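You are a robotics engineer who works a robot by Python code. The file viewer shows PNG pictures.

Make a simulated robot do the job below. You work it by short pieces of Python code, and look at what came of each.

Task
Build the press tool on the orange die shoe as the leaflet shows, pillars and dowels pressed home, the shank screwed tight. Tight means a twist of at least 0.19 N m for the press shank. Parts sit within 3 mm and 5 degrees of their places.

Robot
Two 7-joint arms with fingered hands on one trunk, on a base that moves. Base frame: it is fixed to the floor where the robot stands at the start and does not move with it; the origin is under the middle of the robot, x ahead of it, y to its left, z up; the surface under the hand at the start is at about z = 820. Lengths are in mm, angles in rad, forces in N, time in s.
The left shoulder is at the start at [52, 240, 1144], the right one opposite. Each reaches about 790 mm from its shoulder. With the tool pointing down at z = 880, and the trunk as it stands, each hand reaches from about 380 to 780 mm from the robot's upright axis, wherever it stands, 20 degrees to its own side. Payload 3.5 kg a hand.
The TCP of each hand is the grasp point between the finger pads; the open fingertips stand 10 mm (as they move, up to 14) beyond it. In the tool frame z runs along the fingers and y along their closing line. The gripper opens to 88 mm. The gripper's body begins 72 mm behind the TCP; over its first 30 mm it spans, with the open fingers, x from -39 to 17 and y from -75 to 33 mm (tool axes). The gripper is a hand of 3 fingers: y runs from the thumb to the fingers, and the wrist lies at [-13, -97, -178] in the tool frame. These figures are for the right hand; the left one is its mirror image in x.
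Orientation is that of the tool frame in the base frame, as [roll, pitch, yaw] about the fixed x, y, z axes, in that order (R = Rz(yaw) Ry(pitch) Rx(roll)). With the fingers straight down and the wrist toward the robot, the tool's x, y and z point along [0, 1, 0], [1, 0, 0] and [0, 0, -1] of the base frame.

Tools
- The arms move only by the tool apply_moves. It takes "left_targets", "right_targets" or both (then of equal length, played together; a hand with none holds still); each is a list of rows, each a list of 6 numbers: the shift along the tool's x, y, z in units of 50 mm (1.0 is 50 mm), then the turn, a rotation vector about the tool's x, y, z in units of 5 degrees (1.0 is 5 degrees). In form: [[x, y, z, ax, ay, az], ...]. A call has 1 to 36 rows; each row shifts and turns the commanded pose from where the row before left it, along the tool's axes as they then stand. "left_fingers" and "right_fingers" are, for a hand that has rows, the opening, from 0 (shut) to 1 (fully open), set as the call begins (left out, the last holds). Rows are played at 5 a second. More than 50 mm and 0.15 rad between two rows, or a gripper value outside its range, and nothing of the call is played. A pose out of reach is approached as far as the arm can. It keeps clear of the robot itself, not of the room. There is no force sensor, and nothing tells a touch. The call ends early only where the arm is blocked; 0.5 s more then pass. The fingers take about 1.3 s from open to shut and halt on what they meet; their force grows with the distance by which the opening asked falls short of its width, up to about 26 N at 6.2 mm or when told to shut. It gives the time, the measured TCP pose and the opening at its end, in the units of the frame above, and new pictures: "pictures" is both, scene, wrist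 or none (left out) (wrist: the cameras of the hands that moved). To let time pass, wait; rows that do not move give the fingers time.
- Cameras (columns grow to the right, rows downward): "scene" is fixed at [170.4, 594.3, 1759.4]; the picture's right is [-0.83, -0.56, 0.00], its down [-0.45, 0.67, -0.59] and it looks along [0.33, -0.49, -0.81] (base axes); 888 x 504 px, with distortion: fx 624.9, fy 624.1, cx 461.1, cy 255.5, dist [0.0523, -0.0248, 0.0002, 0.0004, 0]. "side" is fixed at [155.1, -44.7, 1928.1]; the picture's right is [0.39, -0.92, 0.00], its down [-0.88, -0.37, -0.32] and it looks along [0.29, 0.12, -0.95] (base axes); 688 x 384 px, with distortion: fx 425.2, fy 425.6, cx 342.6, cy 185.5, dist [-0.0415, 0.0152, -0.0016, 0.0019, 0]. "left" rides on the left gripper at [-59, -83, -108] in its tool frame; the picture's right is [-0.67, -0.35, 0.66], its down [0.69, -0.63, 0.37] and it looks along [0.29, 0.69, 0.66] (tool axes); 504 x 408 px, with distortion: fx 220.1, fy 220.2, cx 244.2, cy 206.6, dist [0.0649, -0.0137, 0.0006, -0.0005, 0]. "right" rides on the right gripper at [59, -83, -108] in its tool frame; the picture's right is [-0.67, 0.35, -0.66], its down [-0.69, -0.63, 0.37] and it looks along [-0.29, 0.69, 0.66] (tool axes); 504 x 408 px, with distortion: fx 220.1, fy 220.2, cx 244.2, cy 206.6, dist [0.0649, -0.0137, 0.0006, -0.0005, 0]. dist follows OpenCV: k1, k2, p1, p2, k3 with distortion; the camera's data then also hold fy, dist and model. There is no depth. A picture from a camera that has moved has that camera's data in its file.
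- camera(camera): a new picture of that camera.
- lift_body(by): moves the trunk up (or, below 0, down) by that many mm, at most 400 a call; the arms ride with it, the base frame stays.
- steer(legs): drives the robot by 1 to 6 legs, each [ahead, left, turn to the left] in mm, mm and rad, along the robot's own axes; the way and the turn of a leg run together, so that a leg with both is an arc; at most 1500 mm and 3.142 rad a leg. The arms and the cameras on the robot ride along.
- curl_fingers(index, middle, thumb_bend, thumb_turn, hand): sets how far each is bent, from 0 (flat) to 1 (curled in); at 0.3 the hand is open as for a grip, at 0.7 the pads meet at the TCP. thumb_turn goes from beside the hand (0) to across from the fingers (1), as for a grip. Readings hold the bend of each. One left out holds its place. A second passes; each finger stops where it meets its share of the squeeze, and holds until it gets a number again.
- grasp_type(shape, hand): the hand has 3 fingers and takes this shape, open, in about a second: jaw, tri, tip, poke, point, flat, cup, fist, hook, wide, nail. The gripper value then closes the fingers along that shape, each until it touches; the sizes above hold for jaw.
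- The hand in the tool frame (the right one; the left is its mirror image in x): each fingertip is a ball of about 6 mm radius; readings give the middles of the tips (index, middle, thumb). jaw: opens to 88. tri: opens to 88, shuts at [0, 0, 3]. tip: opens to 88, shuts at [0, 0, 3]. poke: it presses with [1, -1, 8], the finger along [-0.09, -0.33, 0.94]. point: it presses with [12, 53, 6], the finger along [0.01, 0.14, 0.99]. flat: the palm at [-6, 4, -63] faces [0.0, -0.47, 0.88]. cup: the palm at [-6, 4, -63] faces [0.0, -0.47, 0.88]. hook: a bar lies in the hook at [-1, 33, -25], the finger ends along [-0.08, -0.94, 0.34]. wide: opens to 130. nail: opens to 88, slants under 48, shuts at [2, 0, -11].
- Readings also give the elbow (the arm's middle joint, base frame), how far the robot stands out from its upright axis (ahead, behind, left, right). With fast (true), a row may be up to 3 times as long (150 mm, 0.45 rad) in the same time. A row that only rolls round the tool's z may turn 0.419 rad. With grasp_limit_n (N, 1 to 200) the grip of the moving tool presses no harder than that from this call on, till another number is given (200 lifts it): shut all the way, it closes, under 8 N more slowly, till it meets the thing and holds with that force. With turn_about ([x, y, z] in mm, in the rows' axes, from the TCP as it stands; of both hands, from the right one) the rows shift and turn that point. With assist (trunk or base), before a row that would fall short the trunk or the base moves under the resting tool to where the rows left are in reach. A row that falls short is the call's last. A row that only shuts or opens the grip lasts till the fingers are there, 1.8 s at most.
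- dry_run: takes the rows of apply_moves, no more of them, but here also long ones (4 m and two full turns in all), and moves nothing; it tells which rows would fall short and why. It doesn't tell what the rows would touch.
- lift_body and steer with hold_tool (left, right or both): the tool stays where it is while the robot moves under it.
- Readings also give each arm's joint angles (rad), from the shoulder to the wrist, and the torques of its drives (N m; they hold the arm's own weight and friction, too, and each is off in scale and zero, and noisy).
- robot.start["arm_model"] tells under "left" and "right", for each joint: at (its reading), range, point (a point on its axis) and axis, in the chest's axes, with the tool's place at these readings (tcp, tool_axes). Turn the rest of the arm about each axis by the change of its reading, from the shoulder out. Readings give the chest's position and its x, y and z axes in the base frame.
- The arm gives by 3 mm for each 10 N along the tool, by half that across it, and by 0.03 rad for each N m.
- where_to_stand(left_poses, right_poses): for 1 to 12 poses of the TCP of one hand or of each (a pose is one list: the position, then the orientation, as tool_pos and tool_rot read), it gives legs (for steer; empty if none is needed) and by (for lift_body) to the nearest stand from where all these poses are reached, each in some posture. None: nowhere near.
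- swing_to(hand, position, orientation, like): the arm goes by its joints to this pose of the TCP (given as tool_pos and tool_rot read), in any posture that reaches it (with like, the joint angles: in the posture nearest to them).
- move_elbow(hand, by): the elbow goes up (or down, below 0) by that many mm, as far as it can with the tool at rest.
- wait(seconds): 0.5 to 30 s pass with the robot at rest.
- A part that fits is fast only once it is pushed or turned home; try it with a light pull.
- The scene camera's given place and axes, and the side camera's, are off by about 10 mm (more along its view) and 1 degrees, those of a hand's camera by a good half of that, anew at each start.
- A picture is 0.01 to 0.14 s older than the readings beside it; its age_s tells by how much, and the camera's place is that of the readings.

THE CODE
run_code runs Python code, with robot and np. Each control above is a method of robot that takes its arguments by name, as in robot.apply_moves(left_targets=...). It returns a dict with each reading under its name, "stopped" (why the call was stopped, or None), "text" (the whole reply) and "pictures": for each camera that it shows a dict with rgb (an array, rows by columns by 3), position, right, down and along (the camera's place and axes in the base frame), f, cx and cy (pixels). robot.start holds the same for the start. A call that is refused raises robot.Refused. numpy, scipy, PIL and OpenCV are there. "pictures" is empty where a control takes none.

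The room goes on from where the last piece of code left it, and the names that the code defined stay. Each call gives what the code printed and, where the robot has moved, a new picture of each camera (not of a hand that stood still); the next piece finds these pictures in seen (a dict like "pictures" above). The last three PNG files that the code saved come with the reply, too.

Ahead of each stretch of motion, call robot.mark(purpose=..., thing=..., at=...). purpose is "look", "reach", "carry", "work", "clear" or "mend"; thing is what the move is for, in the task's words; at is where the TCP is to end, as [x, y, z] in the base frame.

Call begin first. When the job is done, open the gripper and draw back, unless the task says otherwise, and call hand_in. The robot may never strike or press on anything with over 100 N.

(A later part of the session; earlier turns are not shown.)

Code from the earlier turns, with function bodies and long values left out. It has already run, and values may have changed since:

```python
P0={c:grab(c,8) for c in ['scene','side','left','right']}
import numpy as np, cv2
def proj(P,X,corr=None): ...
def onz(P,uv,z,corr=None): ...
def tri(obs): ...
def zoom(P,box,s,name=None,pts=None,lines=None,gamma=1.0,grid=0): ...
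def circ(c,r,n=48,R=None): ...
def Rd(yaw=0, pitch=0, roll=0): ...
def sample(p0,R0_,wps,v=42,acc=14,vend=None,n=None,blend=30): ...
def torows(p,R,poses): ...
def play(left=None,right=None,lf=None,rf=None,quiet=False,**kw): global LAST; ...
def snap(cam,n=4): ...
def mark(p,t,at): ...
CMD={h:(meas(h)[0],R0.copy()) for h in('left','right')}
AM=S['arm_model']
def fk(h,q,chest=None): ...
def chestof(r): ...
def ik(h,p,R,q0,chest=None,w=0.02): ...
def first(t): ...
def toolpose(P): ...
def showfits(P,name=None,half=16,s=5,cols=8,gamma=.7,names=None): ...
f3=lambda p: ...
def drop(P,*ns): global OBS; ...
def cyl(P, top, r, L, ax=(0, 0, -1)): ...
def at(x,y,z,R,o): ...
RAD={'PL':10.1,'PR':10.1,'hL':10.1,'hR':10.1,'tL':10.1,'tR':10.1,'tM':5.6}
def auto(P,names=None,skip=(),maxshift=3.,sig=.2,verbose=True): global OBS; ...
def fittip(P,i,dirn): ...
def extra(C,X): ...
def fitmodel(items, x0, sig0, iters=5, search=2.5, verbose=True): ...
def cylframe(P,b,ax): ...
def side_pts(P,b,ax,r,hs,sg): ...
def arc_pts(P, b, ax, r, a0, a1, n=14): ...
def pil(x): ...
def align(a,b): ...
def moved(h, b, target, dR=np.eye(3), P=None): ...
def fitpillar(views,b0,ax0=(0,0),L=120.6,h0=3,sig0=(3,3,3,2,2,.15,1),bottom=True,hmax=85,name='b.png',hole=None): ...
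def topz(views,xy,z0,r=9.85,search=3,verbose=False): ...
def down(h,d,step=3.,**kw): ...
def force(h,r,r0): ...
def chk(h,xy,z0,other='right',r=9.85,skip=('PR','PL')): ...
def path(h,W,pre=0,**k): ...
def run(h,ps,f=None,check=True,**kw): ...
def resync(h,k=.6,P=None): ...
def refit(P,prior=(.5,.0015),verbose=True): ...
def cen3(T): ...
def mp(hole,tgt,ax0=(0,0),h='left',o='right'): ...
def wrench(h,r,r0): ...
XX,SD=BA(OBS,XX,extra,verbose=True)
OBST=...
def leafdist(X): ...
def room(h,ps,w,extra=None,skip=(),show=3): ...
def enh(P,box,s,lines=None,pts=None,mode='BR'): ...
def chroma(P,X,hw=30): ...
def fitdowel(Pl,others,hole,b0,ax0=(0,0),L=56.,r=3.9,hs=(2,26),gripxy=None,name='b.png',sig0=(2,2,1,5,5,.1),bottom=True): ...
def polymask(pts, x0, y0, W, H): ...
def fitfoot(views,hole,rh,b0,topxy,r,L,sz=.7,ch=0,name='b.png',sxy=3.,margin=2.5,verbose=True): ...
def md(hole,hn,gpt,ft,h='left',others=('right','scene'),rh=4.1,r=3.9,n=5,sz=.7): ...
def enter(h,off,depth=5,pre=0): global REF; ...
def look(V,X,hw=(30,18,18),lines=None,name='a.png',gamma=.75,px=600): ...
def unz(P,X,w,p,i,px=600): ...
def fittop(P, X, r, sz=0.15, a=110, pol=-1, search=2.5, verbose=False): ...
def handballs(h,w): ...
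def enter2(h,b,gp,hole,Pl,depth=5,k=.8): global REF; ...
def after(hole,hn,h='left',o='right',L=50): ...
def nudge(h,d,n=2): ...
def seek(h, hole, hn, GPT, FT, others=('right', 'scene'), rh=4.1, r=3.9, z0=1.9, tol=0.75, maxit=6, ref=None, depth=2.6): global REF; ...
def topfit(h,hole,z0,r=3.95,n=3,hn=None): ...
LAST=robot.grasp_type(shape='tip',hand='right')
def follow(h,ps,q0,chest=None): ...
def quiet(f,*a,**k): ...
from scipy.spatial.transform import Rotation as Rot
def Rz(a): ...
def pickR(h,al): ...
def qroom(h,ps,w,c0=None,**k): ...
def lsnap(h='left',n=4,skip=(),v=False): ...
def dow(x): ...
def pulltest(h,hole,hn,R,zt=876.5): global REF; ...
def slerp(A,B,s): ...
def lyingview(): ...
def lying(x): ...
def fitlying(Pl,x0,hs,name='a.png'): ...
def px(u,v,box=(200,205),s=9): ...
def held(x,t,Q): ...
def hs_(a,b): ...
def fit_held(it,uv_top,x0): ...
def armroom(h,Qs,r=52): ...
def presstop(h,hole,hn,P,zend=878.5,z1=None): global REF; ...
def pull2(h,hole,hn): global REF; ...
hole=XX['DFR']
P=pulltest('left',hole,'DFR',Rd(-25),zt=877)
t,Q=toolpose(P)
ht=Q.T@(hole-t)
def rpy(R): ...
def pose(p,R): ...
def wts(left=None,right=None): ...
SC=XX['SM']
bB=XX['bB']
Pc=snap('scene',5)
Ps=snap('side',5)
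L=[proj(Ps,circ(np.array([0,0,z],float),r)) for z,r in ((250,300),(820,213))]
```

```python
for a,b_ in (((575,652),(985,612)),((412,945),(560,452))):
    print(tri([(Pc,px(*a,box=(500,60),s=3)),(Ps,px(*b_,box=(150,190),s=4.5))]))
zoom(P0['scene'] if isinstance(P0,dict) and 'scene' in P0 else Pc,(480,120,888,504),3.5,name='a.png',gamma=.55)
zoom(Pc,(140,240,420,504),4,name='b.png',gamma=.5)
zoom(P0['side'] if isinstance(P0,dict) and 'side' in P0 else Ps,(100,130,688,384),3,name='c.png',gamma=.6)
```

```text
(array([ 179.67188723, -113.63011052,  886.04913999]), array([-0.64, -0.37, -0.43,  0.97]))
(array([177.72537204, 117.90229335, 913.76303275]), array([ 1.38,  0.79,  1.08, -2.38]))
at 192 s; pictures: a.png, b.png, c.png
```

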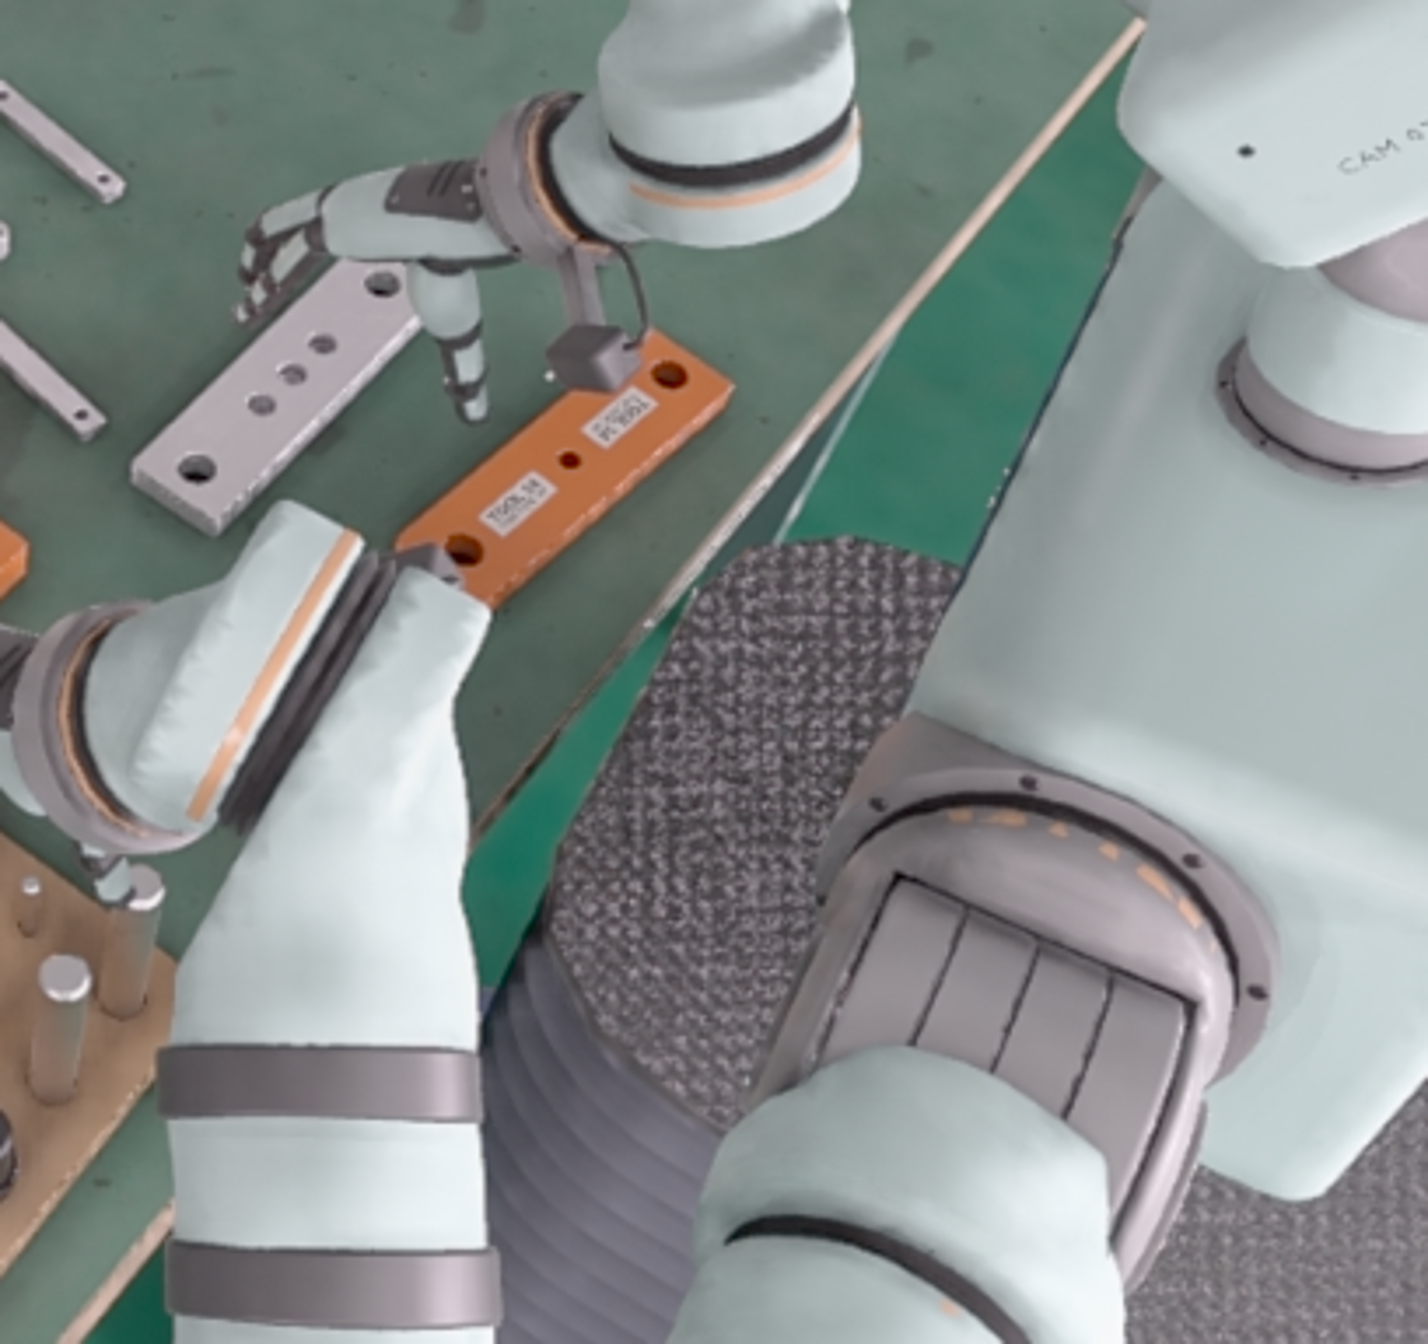

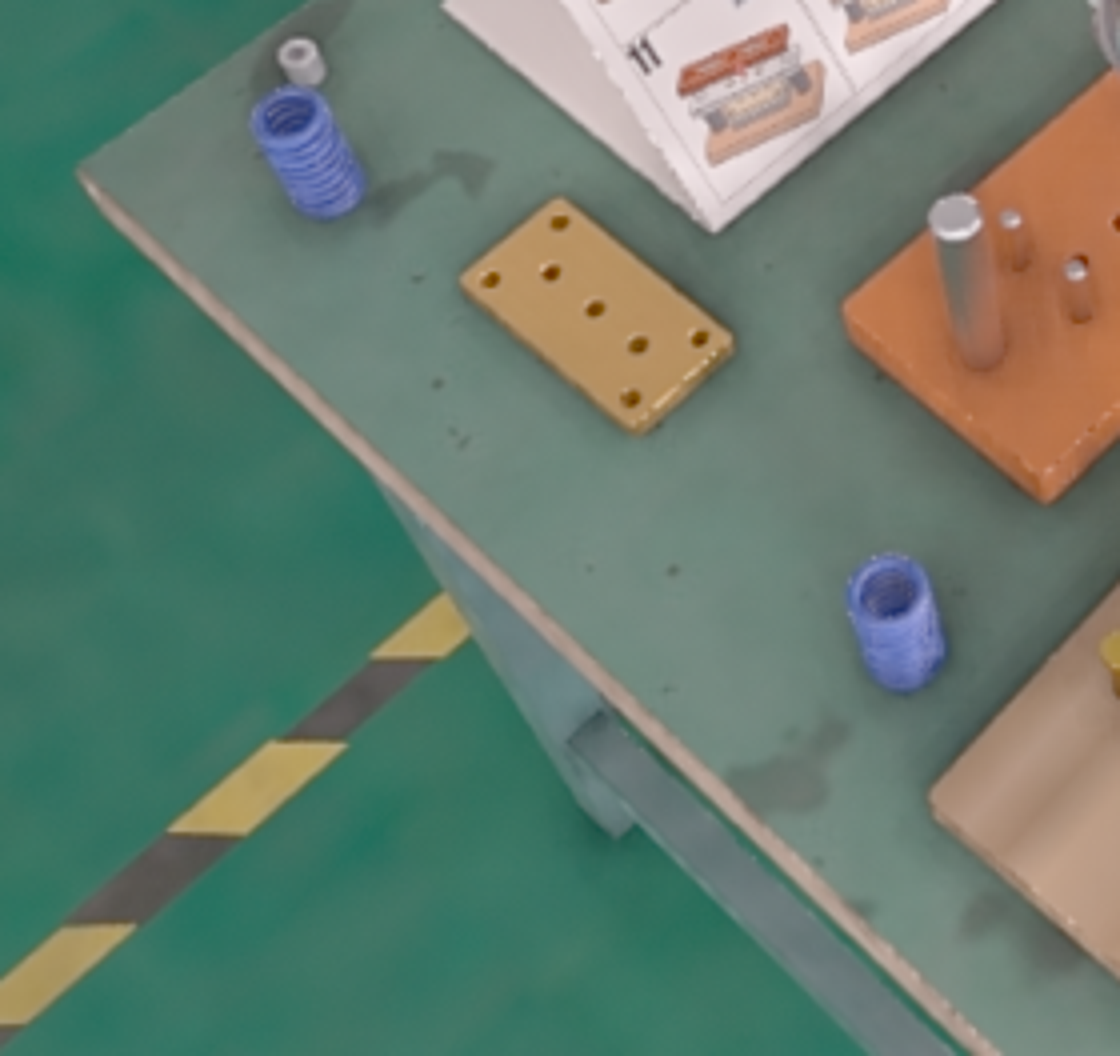

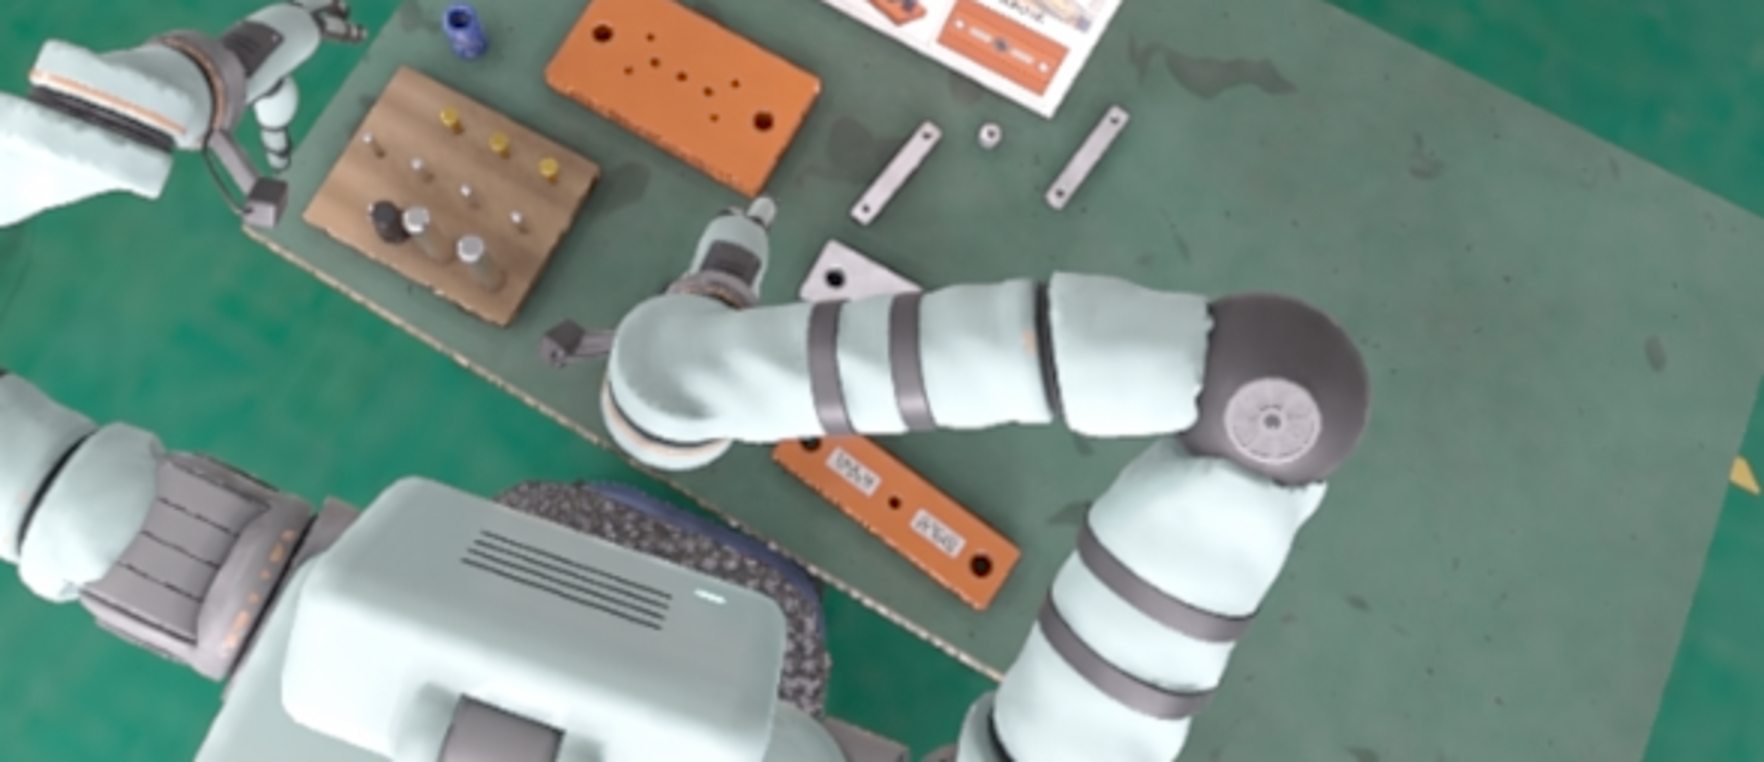

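```python
Sc0=P0['scene']; Sd0=P0['side']
for z in (880,900):
    print('scene',[onz(Sc0,px(*a,box=(480,120),s=3.5),z)[:2].round().tolist() for a in ((960,568),(850,537),(745,548),(695,595),(555,850),(545,915),(600,1040),(720,1130))])
    print('side',[onz(Sd0,px(*a,box=(100,130),s=3),z)[:2].round().tolist() for a in ((497,497),(525,483),(580,484),(770,566),(806,603),(829,660),(822,715))])
print('base front',[onz(Sd0,px(*a,box=(100,130),s=3),z)[:2].round().tolist() for z in (150,250,350) for a in ((620,483),(790,560),(822,600))])
print('far-left leg foot',onz(Pc,px(620,835,box=(140,240),s=4),0).round(),'stretcher',[onz(Pc,px(585,740,box=(140,240),s=4),z).round() for z in (150,200)])
print('table edge',[onz(Sd0,px(*a,box=(100,130),s=3),820)[:2].round().tolist() for a in ((243,228),(600,440),(1000,680),(395,10))])
print(chestof(LAST))
```

```text
scene [[89.0, -166.0], [138.0, -155.0], [177.0, -121.0], [187.0, -82.0], [187.0, 79.0], [178.0, 110.0], [136.0, 149.0], [81.0, 157.0]]
side [[153.0, 138.0], [172.0, 122.0], [188.0, 81.0], [187.0, -82.0], [172.0, -118.0], [139.0, -149.0], [100.0, -158.0]]
scene [[91.0, -149.0], [139.0, -138.0], [177.0, -105.0], [187.0, -67.0], [187.0, 91.0], [178.0, 121.0], [137.0, 159.0], [83.0, 167.0]]
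side [[153.0, 134.0], [171.0, 118.0], [187.0, 79.0], [186.0, -81.0], [171.0, -116.0], [140.0, -147.0], [102.0, -156.0]]
base front [[230.0, 121.0], [224.0, -128.0], [192.0, -186.0], [226.0, 112.0], [220.0, -124.0], [190.0, -178.0], [222.0, 102.0], [216.0, -119.0], [188.0, -170.0]]
far-left leg foot [899. 341.   0.] stretcher [array([900., 329., 150.]), array([877., 337., 200.])]
table edge [[277.0, 459.0], [229.0, 88.0], [176.0, -289.0], [520.0, 429.0]]
(h, q, chest=None)
(array([  17.1,    1. , 1148. ]), array([[ 0.9895,  0.    ,  0.1443],
       [-0.0001,  1.    ,  0.0006],
       [-0.1443, -0.0006,  0.9895]]))
at 192 s; pictures: none, as the robot has not moved
```

```python
CH0=(np.array([15.,1.4,1148.]),np.array(robot.start['chest axes']).T)
def chest_at(bx,by,th,lift): return np.array([bx,by,lift])+Rz(th)@CH0[0],Rz(th)@CH0[1]
def edgex(y): return 216+.135*y
def colh(al): a=np.radians(al); return 92*abs(np.cos(a))+66*abs(np.sin(a))+95
def stand(by,th,margin=22): return edgex(by)-(colh(th+7.7)+margin)/.991,by,th
def armclear(h,q,chest,r=45):
    p,Rr,pts,axs=fk(h,q,chest); s=pts[1]; e=pts[3]; w=p+Rr@[13 if h=='left' else -13,-97,-178]
    X=np.r_[s+np.linspace(.3,1,6)[:,None]*(e-s),e+np.linspace(0,1,10)[:,None]*(w-e)]; out={}
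    for n,(x,y,z,rr) in OBST.items():
        dr=np.hypot(X[:,0]-x,X[:,1]-y)-rr; dz=X[:,2]-z; out[n]=(np.where((dr>0)&(dz>0),np.hypot(dr,dz),np.maximum(dr,dz))-r).min()
    out['leaf']=(leafdist(X)-r).min(); n=min(out,key=out.get); return out[n],n,e
rng=np.random.default_rng(0)
def postures(h,p,R,chest,N=14):
    rg=np.array(AM[h]['range']); out=[]; s=1 if h=='left' else -1
    for k in range(N):
        q0=np.array([rng.uniform(-.5,2.5),rng.uniform(.2,2.2),rng.uniform(-1.5,1.5),rng.uniform(.8,2.2),s*rng.uniform(.3,2.4),-s*rng.uniform(.5,2),s*rng.uniform(-1.5,1.5)])
        q,e=ik(h,np.array(p,float),R,q0,chest)
        if e<1.5 and q[5]*s<0:
            m=np.minimum(q-rg[:,0],rg[:,1]-q).min(); cl,n,el=armclear(h,q,chest); out.append((min(m*100,cl,40),q,m,cl,n,el))
    return sorted(out,key=lambda a:-a[0])
def best(h,p,R,chest,tag=''):
    o=postures(h,p,R,chest)
    if not o: print('  ',tag,'none'); return None
    _,q,m,cl,n,el=o[0]; print('  ',tag,len(o),q.round(2),'margin %.2f clear %.0f %s'%(m,cl,n),'elbow',el.round()); return q
import time; t0=time.time()
for by,th in ((300,-65),(300,-80),(300,-95)):
    st=stand(by,th); print('stand',np.round(st))
    best('left',[*bB[:2],833],Rd(-25),chest_at(*st,-110),'bB')
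    best('left',[*XX['spB'][:2],865],Rd(-20),chest_at(*st,-60),'spB')
    best('left',[720,300,830],Rd(-96.6),chest_at(*st,0),'strip')
    for lf in (0,120): best('left',[*SC[:2],870],Rd(-8),chest_at(*st,lf),'shoe %d'%lf)
    best('left',[627,-220,830],Rd(-106.5),chest_at(*st,-50),'r2')
print(time.time()-t0)
```

```text
stand [ 32. 300. -65.]
   bB 13 [ 0.88  1.73 -1.34  0.82  2.43 -0.73  0.07] margin 0.43 clear 58 leaf elbow [ 569.  404. 1079.]
   spB 13 [ 0.86  1.98 -1.53  1.3   2.18 -0.42  0.37] margin 0.58 clear 100 leaf elbow [ 542.  452. 1181.]
   strip 7 [-0.23  0.97  0.68  1.35  2.1  -1.71 -0.67] margin 0.76 clear 127 spA elbow [482. 513. 995.]
   shoe 0 13 [ 0.14  1.42 -0.32  2.37  1.31 -2.06  2.58] margin 0.14 clear 86 pilL elbow [ 557.  440. 1087.]
   shoe 120 14 [-0.09  0.56 -0.04  2.12  0.56 -1.93  1.83] margin 0.40 clear 97 pilL elbow [ 401.  452. 1008.]
   r2 none
stand [ 47. 300. -80.]
   bB 7 [-0.47  1.25  0.95  0.95  1.57 -1.25  0.3 ] margin 0.68 clear 58 leaf elbow [565. 413. 982.]
   spB 10 [-0.37  0.89  1.27  1.37  1.29 -1.62  0.49] margin 0.79 clear 51 spA elbow [518. 435. 942.]
   strip 10 [-0.31  0.63  1.3   1.42  2.06 -2.21 -0.53] margin 0.65 clear 54 spA elbow [467. 435. 942.]
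   shoe 0 none
   shoe 120 11 [-0.38  0.24  0.33  2.27  0.42 -1.8   1.58] margin 0.25 clear 92 sh elbow [ 345.  434. 1002.]
   r2 14 [ 0.95  1.11 -0.64  0.86  2.03 -1.18 -0.41] margin 0.82 clear 37 pilR elbow [ 551.  131. 1030.]
stand [ 68. 300. -95.]
   bB 9 [-0.49  1.9  -1.66  0.99 -1.39 -1.01 -1.08] margin 0.66 clear 42 leaf elbow [ 595.  212. 1111.]
   spB 10 [-0.32  1.99 -1.87  1.36 -1.17 -1.01 -1.37] margin 0.57 clear 97 leaf elbow [ 586.  200. 1186.]
   strip 9 [-0.69  0.46  1.4   1.38  2.19 -2.   -0.74] margin 0.46 clear 81 spA elbow [460. 435. 982.]
   shoe 0 none
   shoe 120 12 [-0.86  0.57  0.24  2.34  0.5  -1.66  2.15] margin 0.17 clear 101 pilL elbow [ 466.  449. 1127.]
   r2 14 [ 0.85  0.53  1.26  1.24  0.95 -2.24 -0.4 ] margin 0.62 clear 45 leaf elbow [427.   2. 922.]
138.37779903411865
at 192 s; pictures: none, as the robot has not moved
```

```python
kc=(XX['kFL']+XX['kNL']+XX['kFR']+XX['kNR'])/4
kl=(XX['kFL']+XX['kNL']-XX['kFR']-XX['kNR']); kyaw=np.degrees(np.arctan2(kl[1],kl[0]))-90; print(kc,kyaw)
ul=XX['DFL']+XX['DNL']-XX['DFR']-XX['DNR']; syaw=np.degrees(np.arctan2(ul[1],ul[0]))-90; SC=(XX['DFL']+XX['DNL']+XX['DFR']+XX['DNR'])/4; print(SC,syaw,np.linalg.norm(kl)/2,np.linalg.norm(ul)/2)
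W=[(np.r_[kc[:2],900],Rd(kyaw)),(np.r_[kc[:2],832],Rd(kyaw),0),(np.r_[kc[:2],915],Rd(kyaw)),(np.r_[SC[:2],915],Rd(syaw)),(np.r_[SC[:2],857],Rd(syaw))]
ps=path('right',W); print(len(ps),robot.dry_run(right_targets=torows(*CMD['right'],ps))['text'][:700])
for st in ((0,0,0),(10,80,0),(15,120,0),(10,100,8)):
    Qs=follow('right',ps,LAST['right_joint angles'],chest_at(*st,0)); k=np.argmin([p[0][2] for p in ps])
    print(st,'pick',Qs[k].round(2),'place',Qs[-1].round(2),fk('right',Qs[-1],chest_at(*st,0))[2][3].round())
```

```text
[332.3236933   40.16344891 835.51391579] -18.775906818016935
[551.74045662 147.2069075  844.48382465] -7.964147514355886 90.0245184037898 89.95923272658021
18 right hand would fall short: row 14, 15, 16 (row 14: the arm would meet the other arm; short by 33.0 mm and 0.017 rad; the last pose is in reach with the trunk moved by -150.0 mm; with assist the robot looks for a place from which the rows are in reach)
right fingertips at the last pose, as now bent (base frame): [[599.0, 139.0, 857.0], [545.0, 139.0, 899.0], [501.0, 152.0, 858.0]]
(0, 0, 0) pick [ 1.86  0.15 -1.86  1.99 -2.69  1.89 -1.06] place [ 1.76 -0.04 -1.71  0.9  -2.43  1.38 -1.87] [ 343.  -98. 1133.]
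(10, 80, 0) pick [ 1.8   0.35 -1.94  2.26 -2.86  1.96 -1.02] place [ 1.74  0.27 -1.73  1.35 -2.56  1.43 -1.72] [ 383. -103. 1155.]
(15, 120, 0) pick [ 1.76  0.47 -1.99  2.38 -2.98  2.   -1.03] place [ 1.72  0.4  -1.73  1.51 -2.62  1.44 -1.69] [ 392. -104. 1159.]
(10, 100, 8) pick [ 1.74  0.5  -2.01  2.41 -2.96  2.05 -0.94] place [ 1.71  0.52 -1.76  1.6  -2.63  1.49 -1.61] [ 418. -105. 1167.]
at 192 s; pictures: scene, side
```

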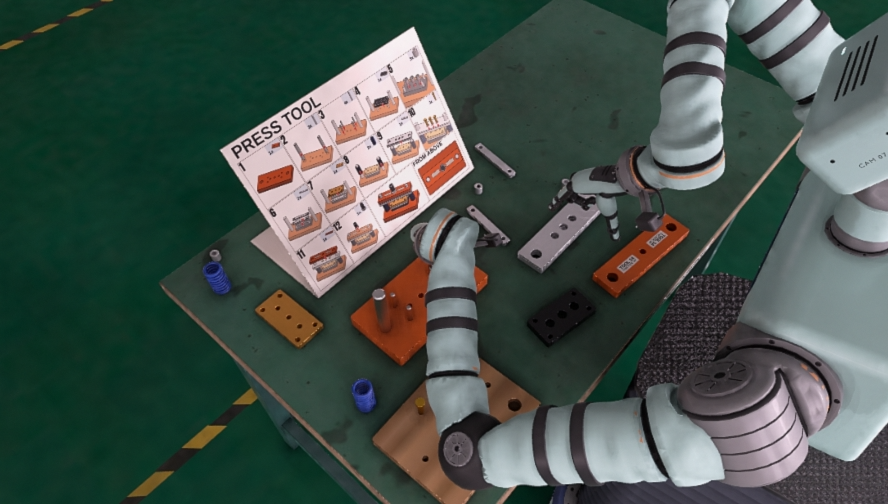

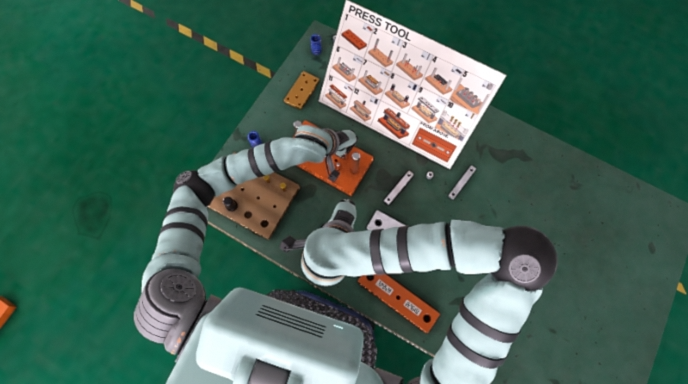

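```python
Pr=lsnap('right',6,v=True)
def rect(c,yw,L,W,dz=0,R=None):
    a=np.radians(yw); v=np.array([np.cos(a),np.sin(a),0]); u=np.array([-np.sin(a),np.cos(a),0])
    C=[c+u*L/2*i+v*W/2*j+[0,0,dz] for i,j in((1,1),(1,-1),(-1,-1),(-1,1),(1,1))]
    return np.concatenate([np.linspace(p,q,8) for p,q in zip(C[:-1],C[1:])])
L=[proj(Pr,rect(kc,kyaw,110,60)),proj(Pr,rect(kc,kyaw,110,60,-15))]+[proj(Pr,circ(XX[k],RAD[k])) for k in RAD if k[0]=='k']
u=proj(Pr,kc).round(); zoom(Pr,(u[0]-62,u[1]-62,u[0]+62,u[1]+62),9,name='a.png',lines=L,gamma=.45)
Pl=lsnap('left',5)
zoom(Pl,(0,0,360,190),5,name='b.png',gamma=.9)
```

```text
right 236 ['hL', 'hR', 'tL', 'SL', 'SM', 'SR', 'r1N', 'kFL', 'kNL', 'kFR', 'kNR', 'k1', 'k2', 'k3', 'h1']
refit right 236 15 [-0.38  0.11 -0.23] [-0.03 -0.08 -0.05] rms px 0.11
at 192 s; pictures: a.png, b.png
```

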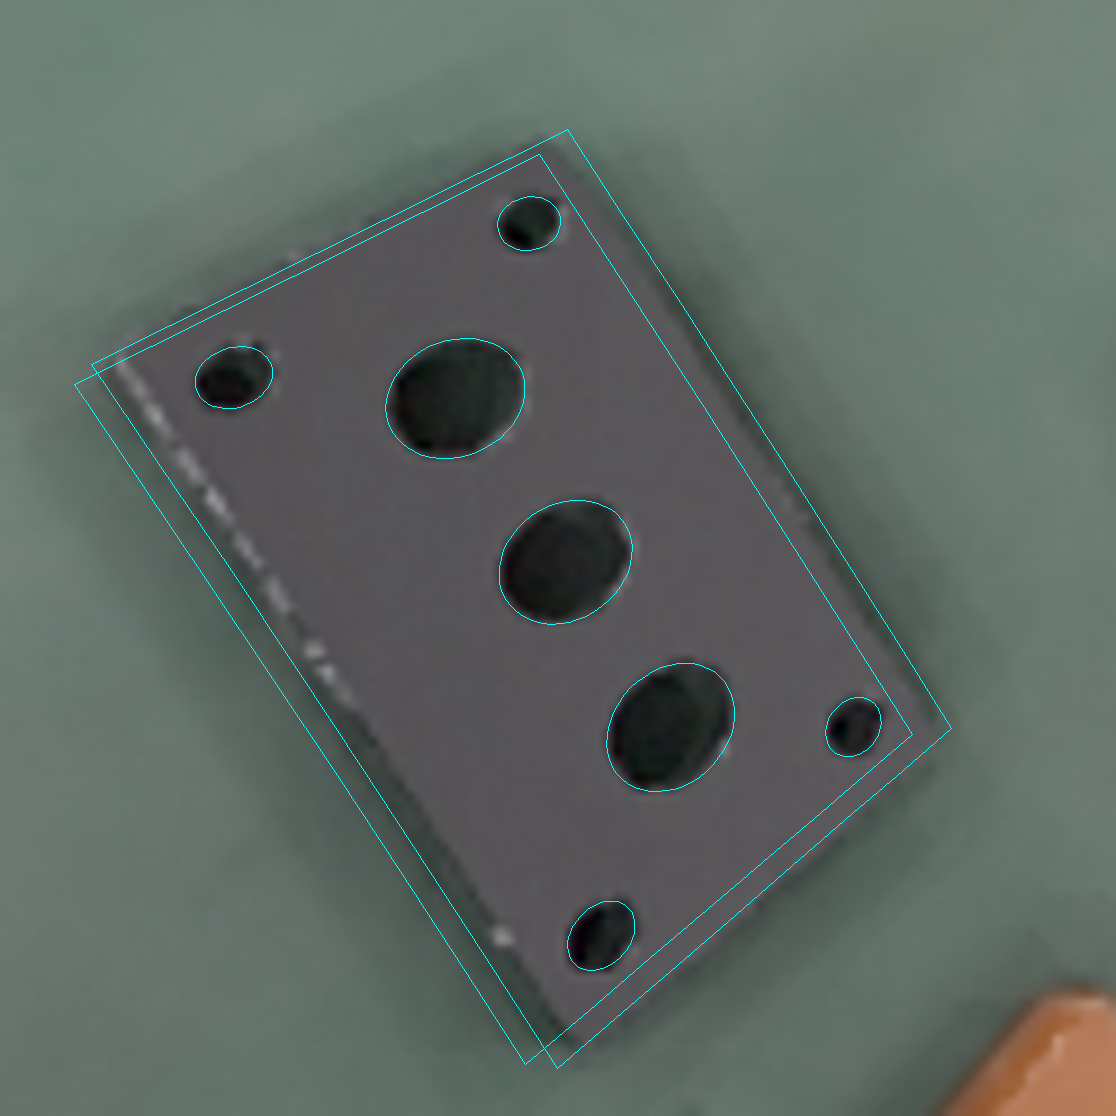

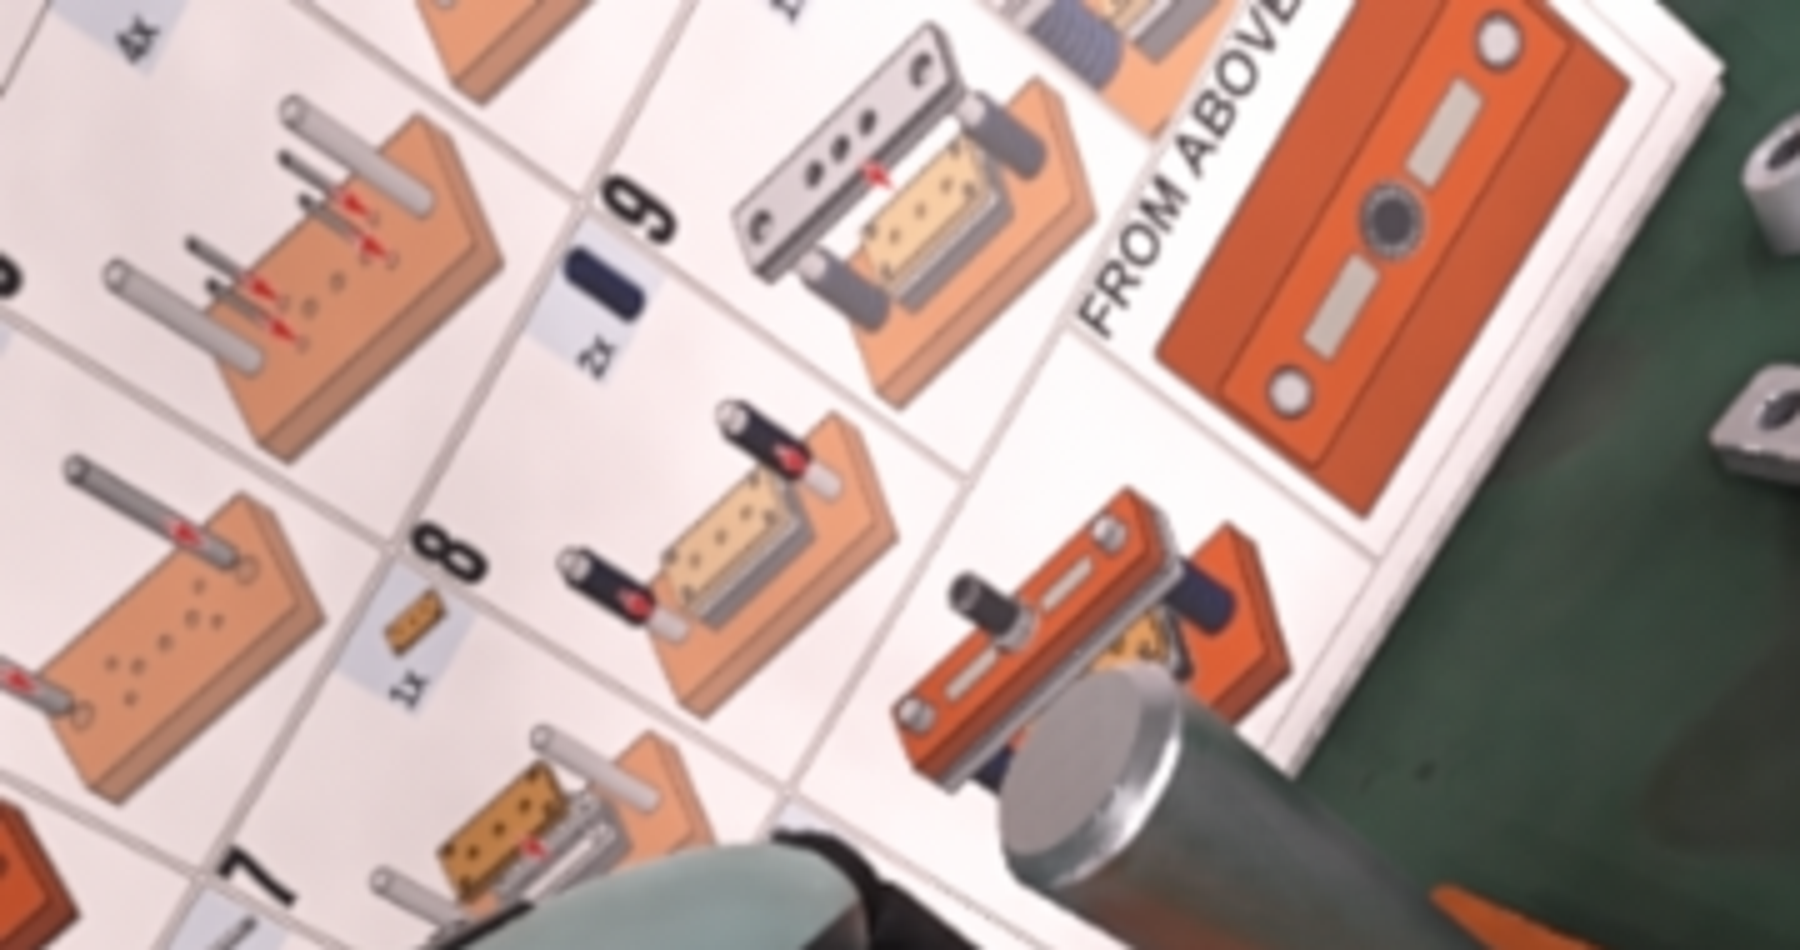

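```python
def shape(h,s):
    global LAST
    r=robot.grasp_type(shape=s,hand=h); LAST=r; print(r['stopped'],r[h+'_shape'],r[h+'_gripper_width'],r[h+'_fingertips']); return r
def pad(a,b):
    n=max(len(a),len(b)); return a+[a[-1]]*(n-len(a)),b+[b[-1]]*(n-len(b))
def both(pl,pr,lf=None,rf=None,go=True,**kw):
    pl,pr=pad(list(pl),list(pr))
    tx=first(robot.dry_run(left_targets=torows(*CMD['left'],pl),right_targets=torows(*CMD['right'],pr))['text'])
    if not tx.startswith('every') or not go: print('DRY',len(pl),tx); return None
    return play(left=pl,right=pr,lf=lf,rf=rf,**kw)
c,R=CMD['left']; c0=c-[0,0,3]; park=np.array([432,330,935.]); Rk=Rd(-35)
pl=[(c0,R)]*2+sample(c0,R,[(c0+[0,0,28],R,14),(np.array([490,185,930.]),slerp(R,Rk,.5),50),(park,Rk)],v=40)
room('left',pl,20,skip=['DFR']); armroom('left',follow('left',pl,LAST['left_joint angles']))
Rg=Rd(kyaw); g=np.r_[kc[:2],832.5]-Rg@[-1,0,0]
pr=path('right',[(g+[0,0,60],Rg,30),(g+[0,0,6],Rg)],v=40,vend=4)
print(len(pl),len(pr)); both(pl,pr,go=False)
mark('reach','die plate',g)
shape('right','jaw')
r=both(pl,pr,lf=.2,rf=.84)
Pr=lsnap('right',5,v=True); t,Q=toolpose(Pr); print('plate centre in tool',(Q.T@(kc-t)).round(2),'yaw err',np.degrees(Rot.from_matrix(Q@Rg.T).as_rotvec()).round(2))
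Pl=lsnap('left',5,v=True)
print([round(topz([Pl],XX[k][:2],880.3,3.95),1) for k in ('DFL','DNL','DFR','DNR')])
```

```text
room [('DNR', 9.8), ('pilR', 26.8), ('pilL', 41.9)]
forearm room [('sh', 65), ('pilR', 92), ('pilL', 94)] elbow end [ 108.  533. 1089.]
12 12
DRY 12 every row is in reach
None jaw 84.2 [[4.7, 50.2, 2.4], [-9.2, 45.6, 2.4], [0.2, -50.1, 0.9]]
left t 196.1 pos [431.4 330.8 937.1] meas-cmd [-0.6  0.8  2.1] rot err deg [-0.04 -0.36 -0.23] w 18.6 tips [[0.6, 14.4, 3.6], [7.0, -2.9, -39.6], [-0.5, -15.6, 3.0]]
   q [0.208, 1.368, -0.026, 2.115, 1.756, -1.239, 0.328] tau [6.97, 9.4, 5.65, 0.57, 0.12, 0.38, 0.05] elb [105.4, 530.6, 1083.8] chest [15.2, 1.3, 1147.9]
right t 196.1 pos [329.5  40.7 841.5] meas-cmd [-3.1 -0.4  3. ] rot err deg [-0.17  0.02 -0.12] w 73.2 tips [[4.5, 42.8, 3.9], [-8.9, 43.1, 2.7], [0.1, -42.8, 1.9]]
   q [1.909, 0.143, -1.868, 2.019, -2.63, 1.855, -1.018] tau [10.87, 3.57, 4.91, 0.96, -0.25, 0.08, 0.05] elb [357.2, -135.8, 1191.1] chest [15.2, 1.3, 1147.9]
right 238 ['tL', 'tM', 'SR', 'r1N']
refit right 238 4 [-0.11  0.05 -0.06] [-0.03 -0.   -0.04] rms px 0.09
plate centre in tool [0.56 2.47 5.87] yaw err [-0.17 -0.01 -0.09]
left 239 ['SL', 'SM', 'SR', 'r1N']
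refit left 239 4 [ 0.55 -0.46 -0.09] [0.05 0.06 0.02] rms px 0.15
[np.float64(879.3), np.float64(879.5), np.float64(879.1), np.float64(879.4)]
at 196 s; pictures: scene, right, left, side
```

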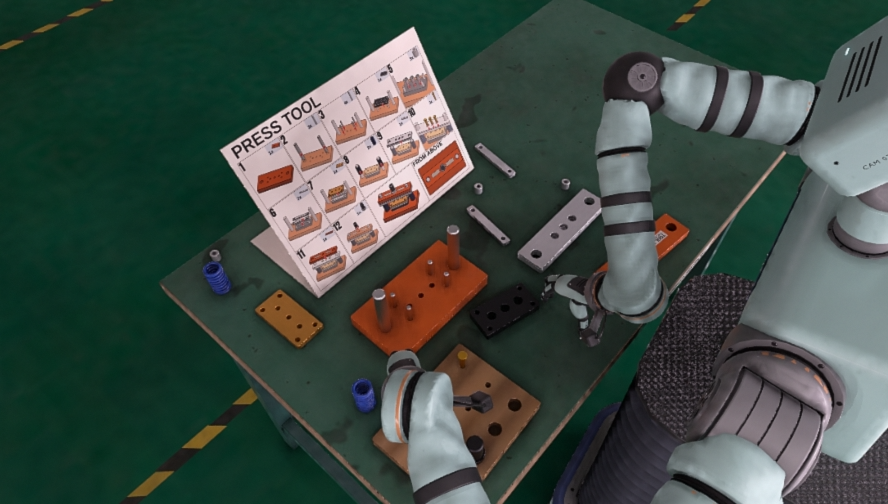

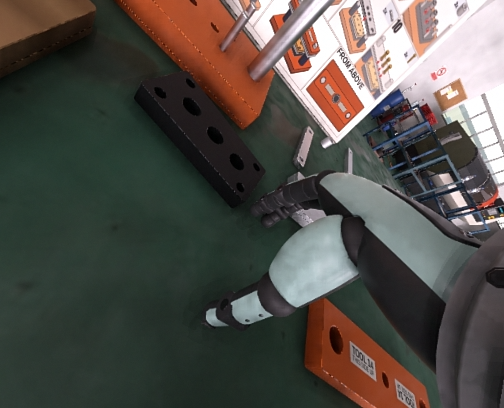

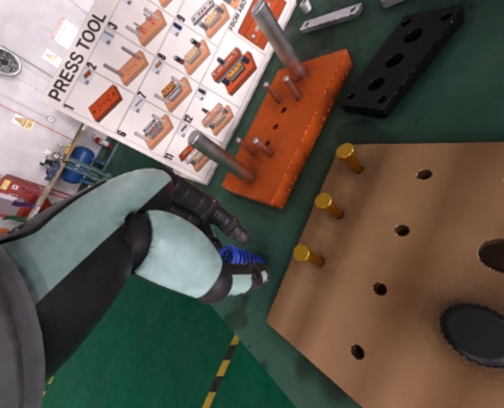

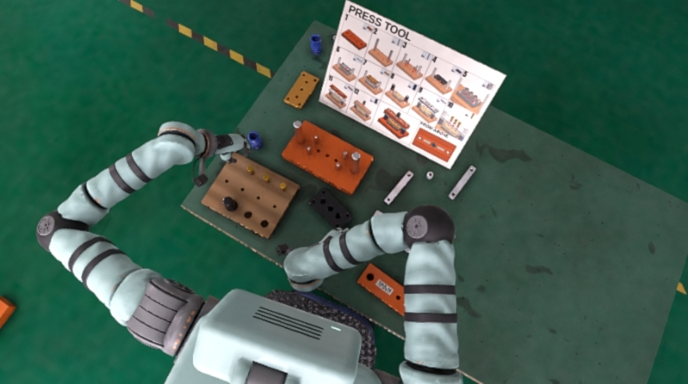

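```python
print(r['text'][:1500] if r else None)
for p,R_ in pr: print(p.round(1),np.degrees(Rot.from_matrix(R_).as_euler('xyz')).round(1))
print(np.round(torows(np.array([342.4,23.1,1061.7]),Rd(0),pr),2))
Pc=snap('scene',5); Ps=snap('side',5)
zoom(Pc,(330,200,680,400),5,name='a.png',gamma=.6)
zoom(Ps,(260,120,460,310),6,name='b.png',gamma=.6)
```

```text
t: 196.1
left_tool_pos: [431.4, 330.8, 937.1]
left_tool_rot: [3.136, -0.003, 0.956]
left_gripper_width: 18.6
left_shape: tip
left_bend: [0.61, 0.93, 0.62, 1.0]
left_fingertips: [[0.6, 14.4, 3.6], [7.0, -2.9, -39.6], [-0.5, -15.6, 3.0]]
left_joint angles: [0.208, 1.368, -0.026, 2.115, 1.756, -1.239, 0.328]
left_joint torques: [6.97, 9.4, 5.65, 0.57, 0.12, 0.38, 0.05]
left_elbow: [105.4, 530.6, 1083.8]
right_tool_pos: [329.5, 40.7, 841.5]
right_tool_rot: [3.141, 0.003, 1.241]
right_gripper_width: 73.2
right_shape: jaw
right_bend: [0.36, 0.36, 0.38, 0.98]
right_fingertips: [[4.5, 42.8, 3.9], [-8.9, 43.1, 2.7], [0.1, -42.8, 1.9]]
right_joint angles: [1.909, 0.143, -1.868, 2.019, -2.63, 1.855, -1.018]
right_joint torques: [10.87, 3.57, 4.91, 0.96, -0.25, 0.08, 0.05]
right_elbow: [357.2, -135.8, 1191.1]
left joints allow a turn about the tool's z of: [1.571, -1.571]
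right joints allow a turn about the tool's z of: [4.538, -0.698]
trunk travel left (down, up): [-225.0, 230.0]
robot x, y, heading: [2.1, 4.6, 0.006]
stands out: [471.0, 230.0, 606.0, 307.0]
chest position: [15.2, 1.3, 1147.9]
chest axes: [[0.99, -0.0002, -0.1414], [-0.0001, 1.0, -0.002], [0.1414, 0.002, 0.99]]
[ 341.8   24.2 1051.4] [180.    0.   88.9]
[ 340.5   26.6 1028.5] [180.    0.   86.3]
[338.6  30.2 995.1] [180.    0.   82.6]
[336.7  33.6 963.3] [180.    0.   79.1]
[335.1  36.6 935.2] [-180.    0.   76.]
[333.8  39.1 910.6] [180.    0.   73.2]
[333.   40.5 889.6] [180.    0.   71.2]
[332.7  41.  872.1] [180.    0.   71.2]
[332.6  41.1 858.3] [180.    0.   71.2]
[332.6  41.1 848. ] [180.    0.   71.2]
[332.6  41.1 841.5] [180.    0.   71.2]
[332.6  41.1 838.5] [180.    0.   71.2]
[[ 0.02 -0.01  0.21  0.    0.    0.23]
 [ 0.05 -0.03  0.46  0.    0.    0.51]
 [ 0.07 -0.04  0.67  0.    0.    0.74]
 [ 0.06 -0.05  0.64  0.    0.    0.71]
 [ 0.05 -0.04  0.56  0.    0.    0.63]
 [ 0.04 -0.04  0.49  0.    0.    0.55]
 [ 0.02 -0.02  0.42  0.    0.    0.4 ]
 [ 0.01 -0.01  0.35  0.    0.    0.  ]
 [ 0.   -0.    0.28  0.    0.    0.  ]
 [ 0.    0.    0.2   0.    0.    0.  ]
 [ 0.    0.    0.13  0.    0.    0.  ]
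 [ 0.    0.    0.06  0.    0.    0.  ]]
at 196 s; pictures: a.png, b.png
```

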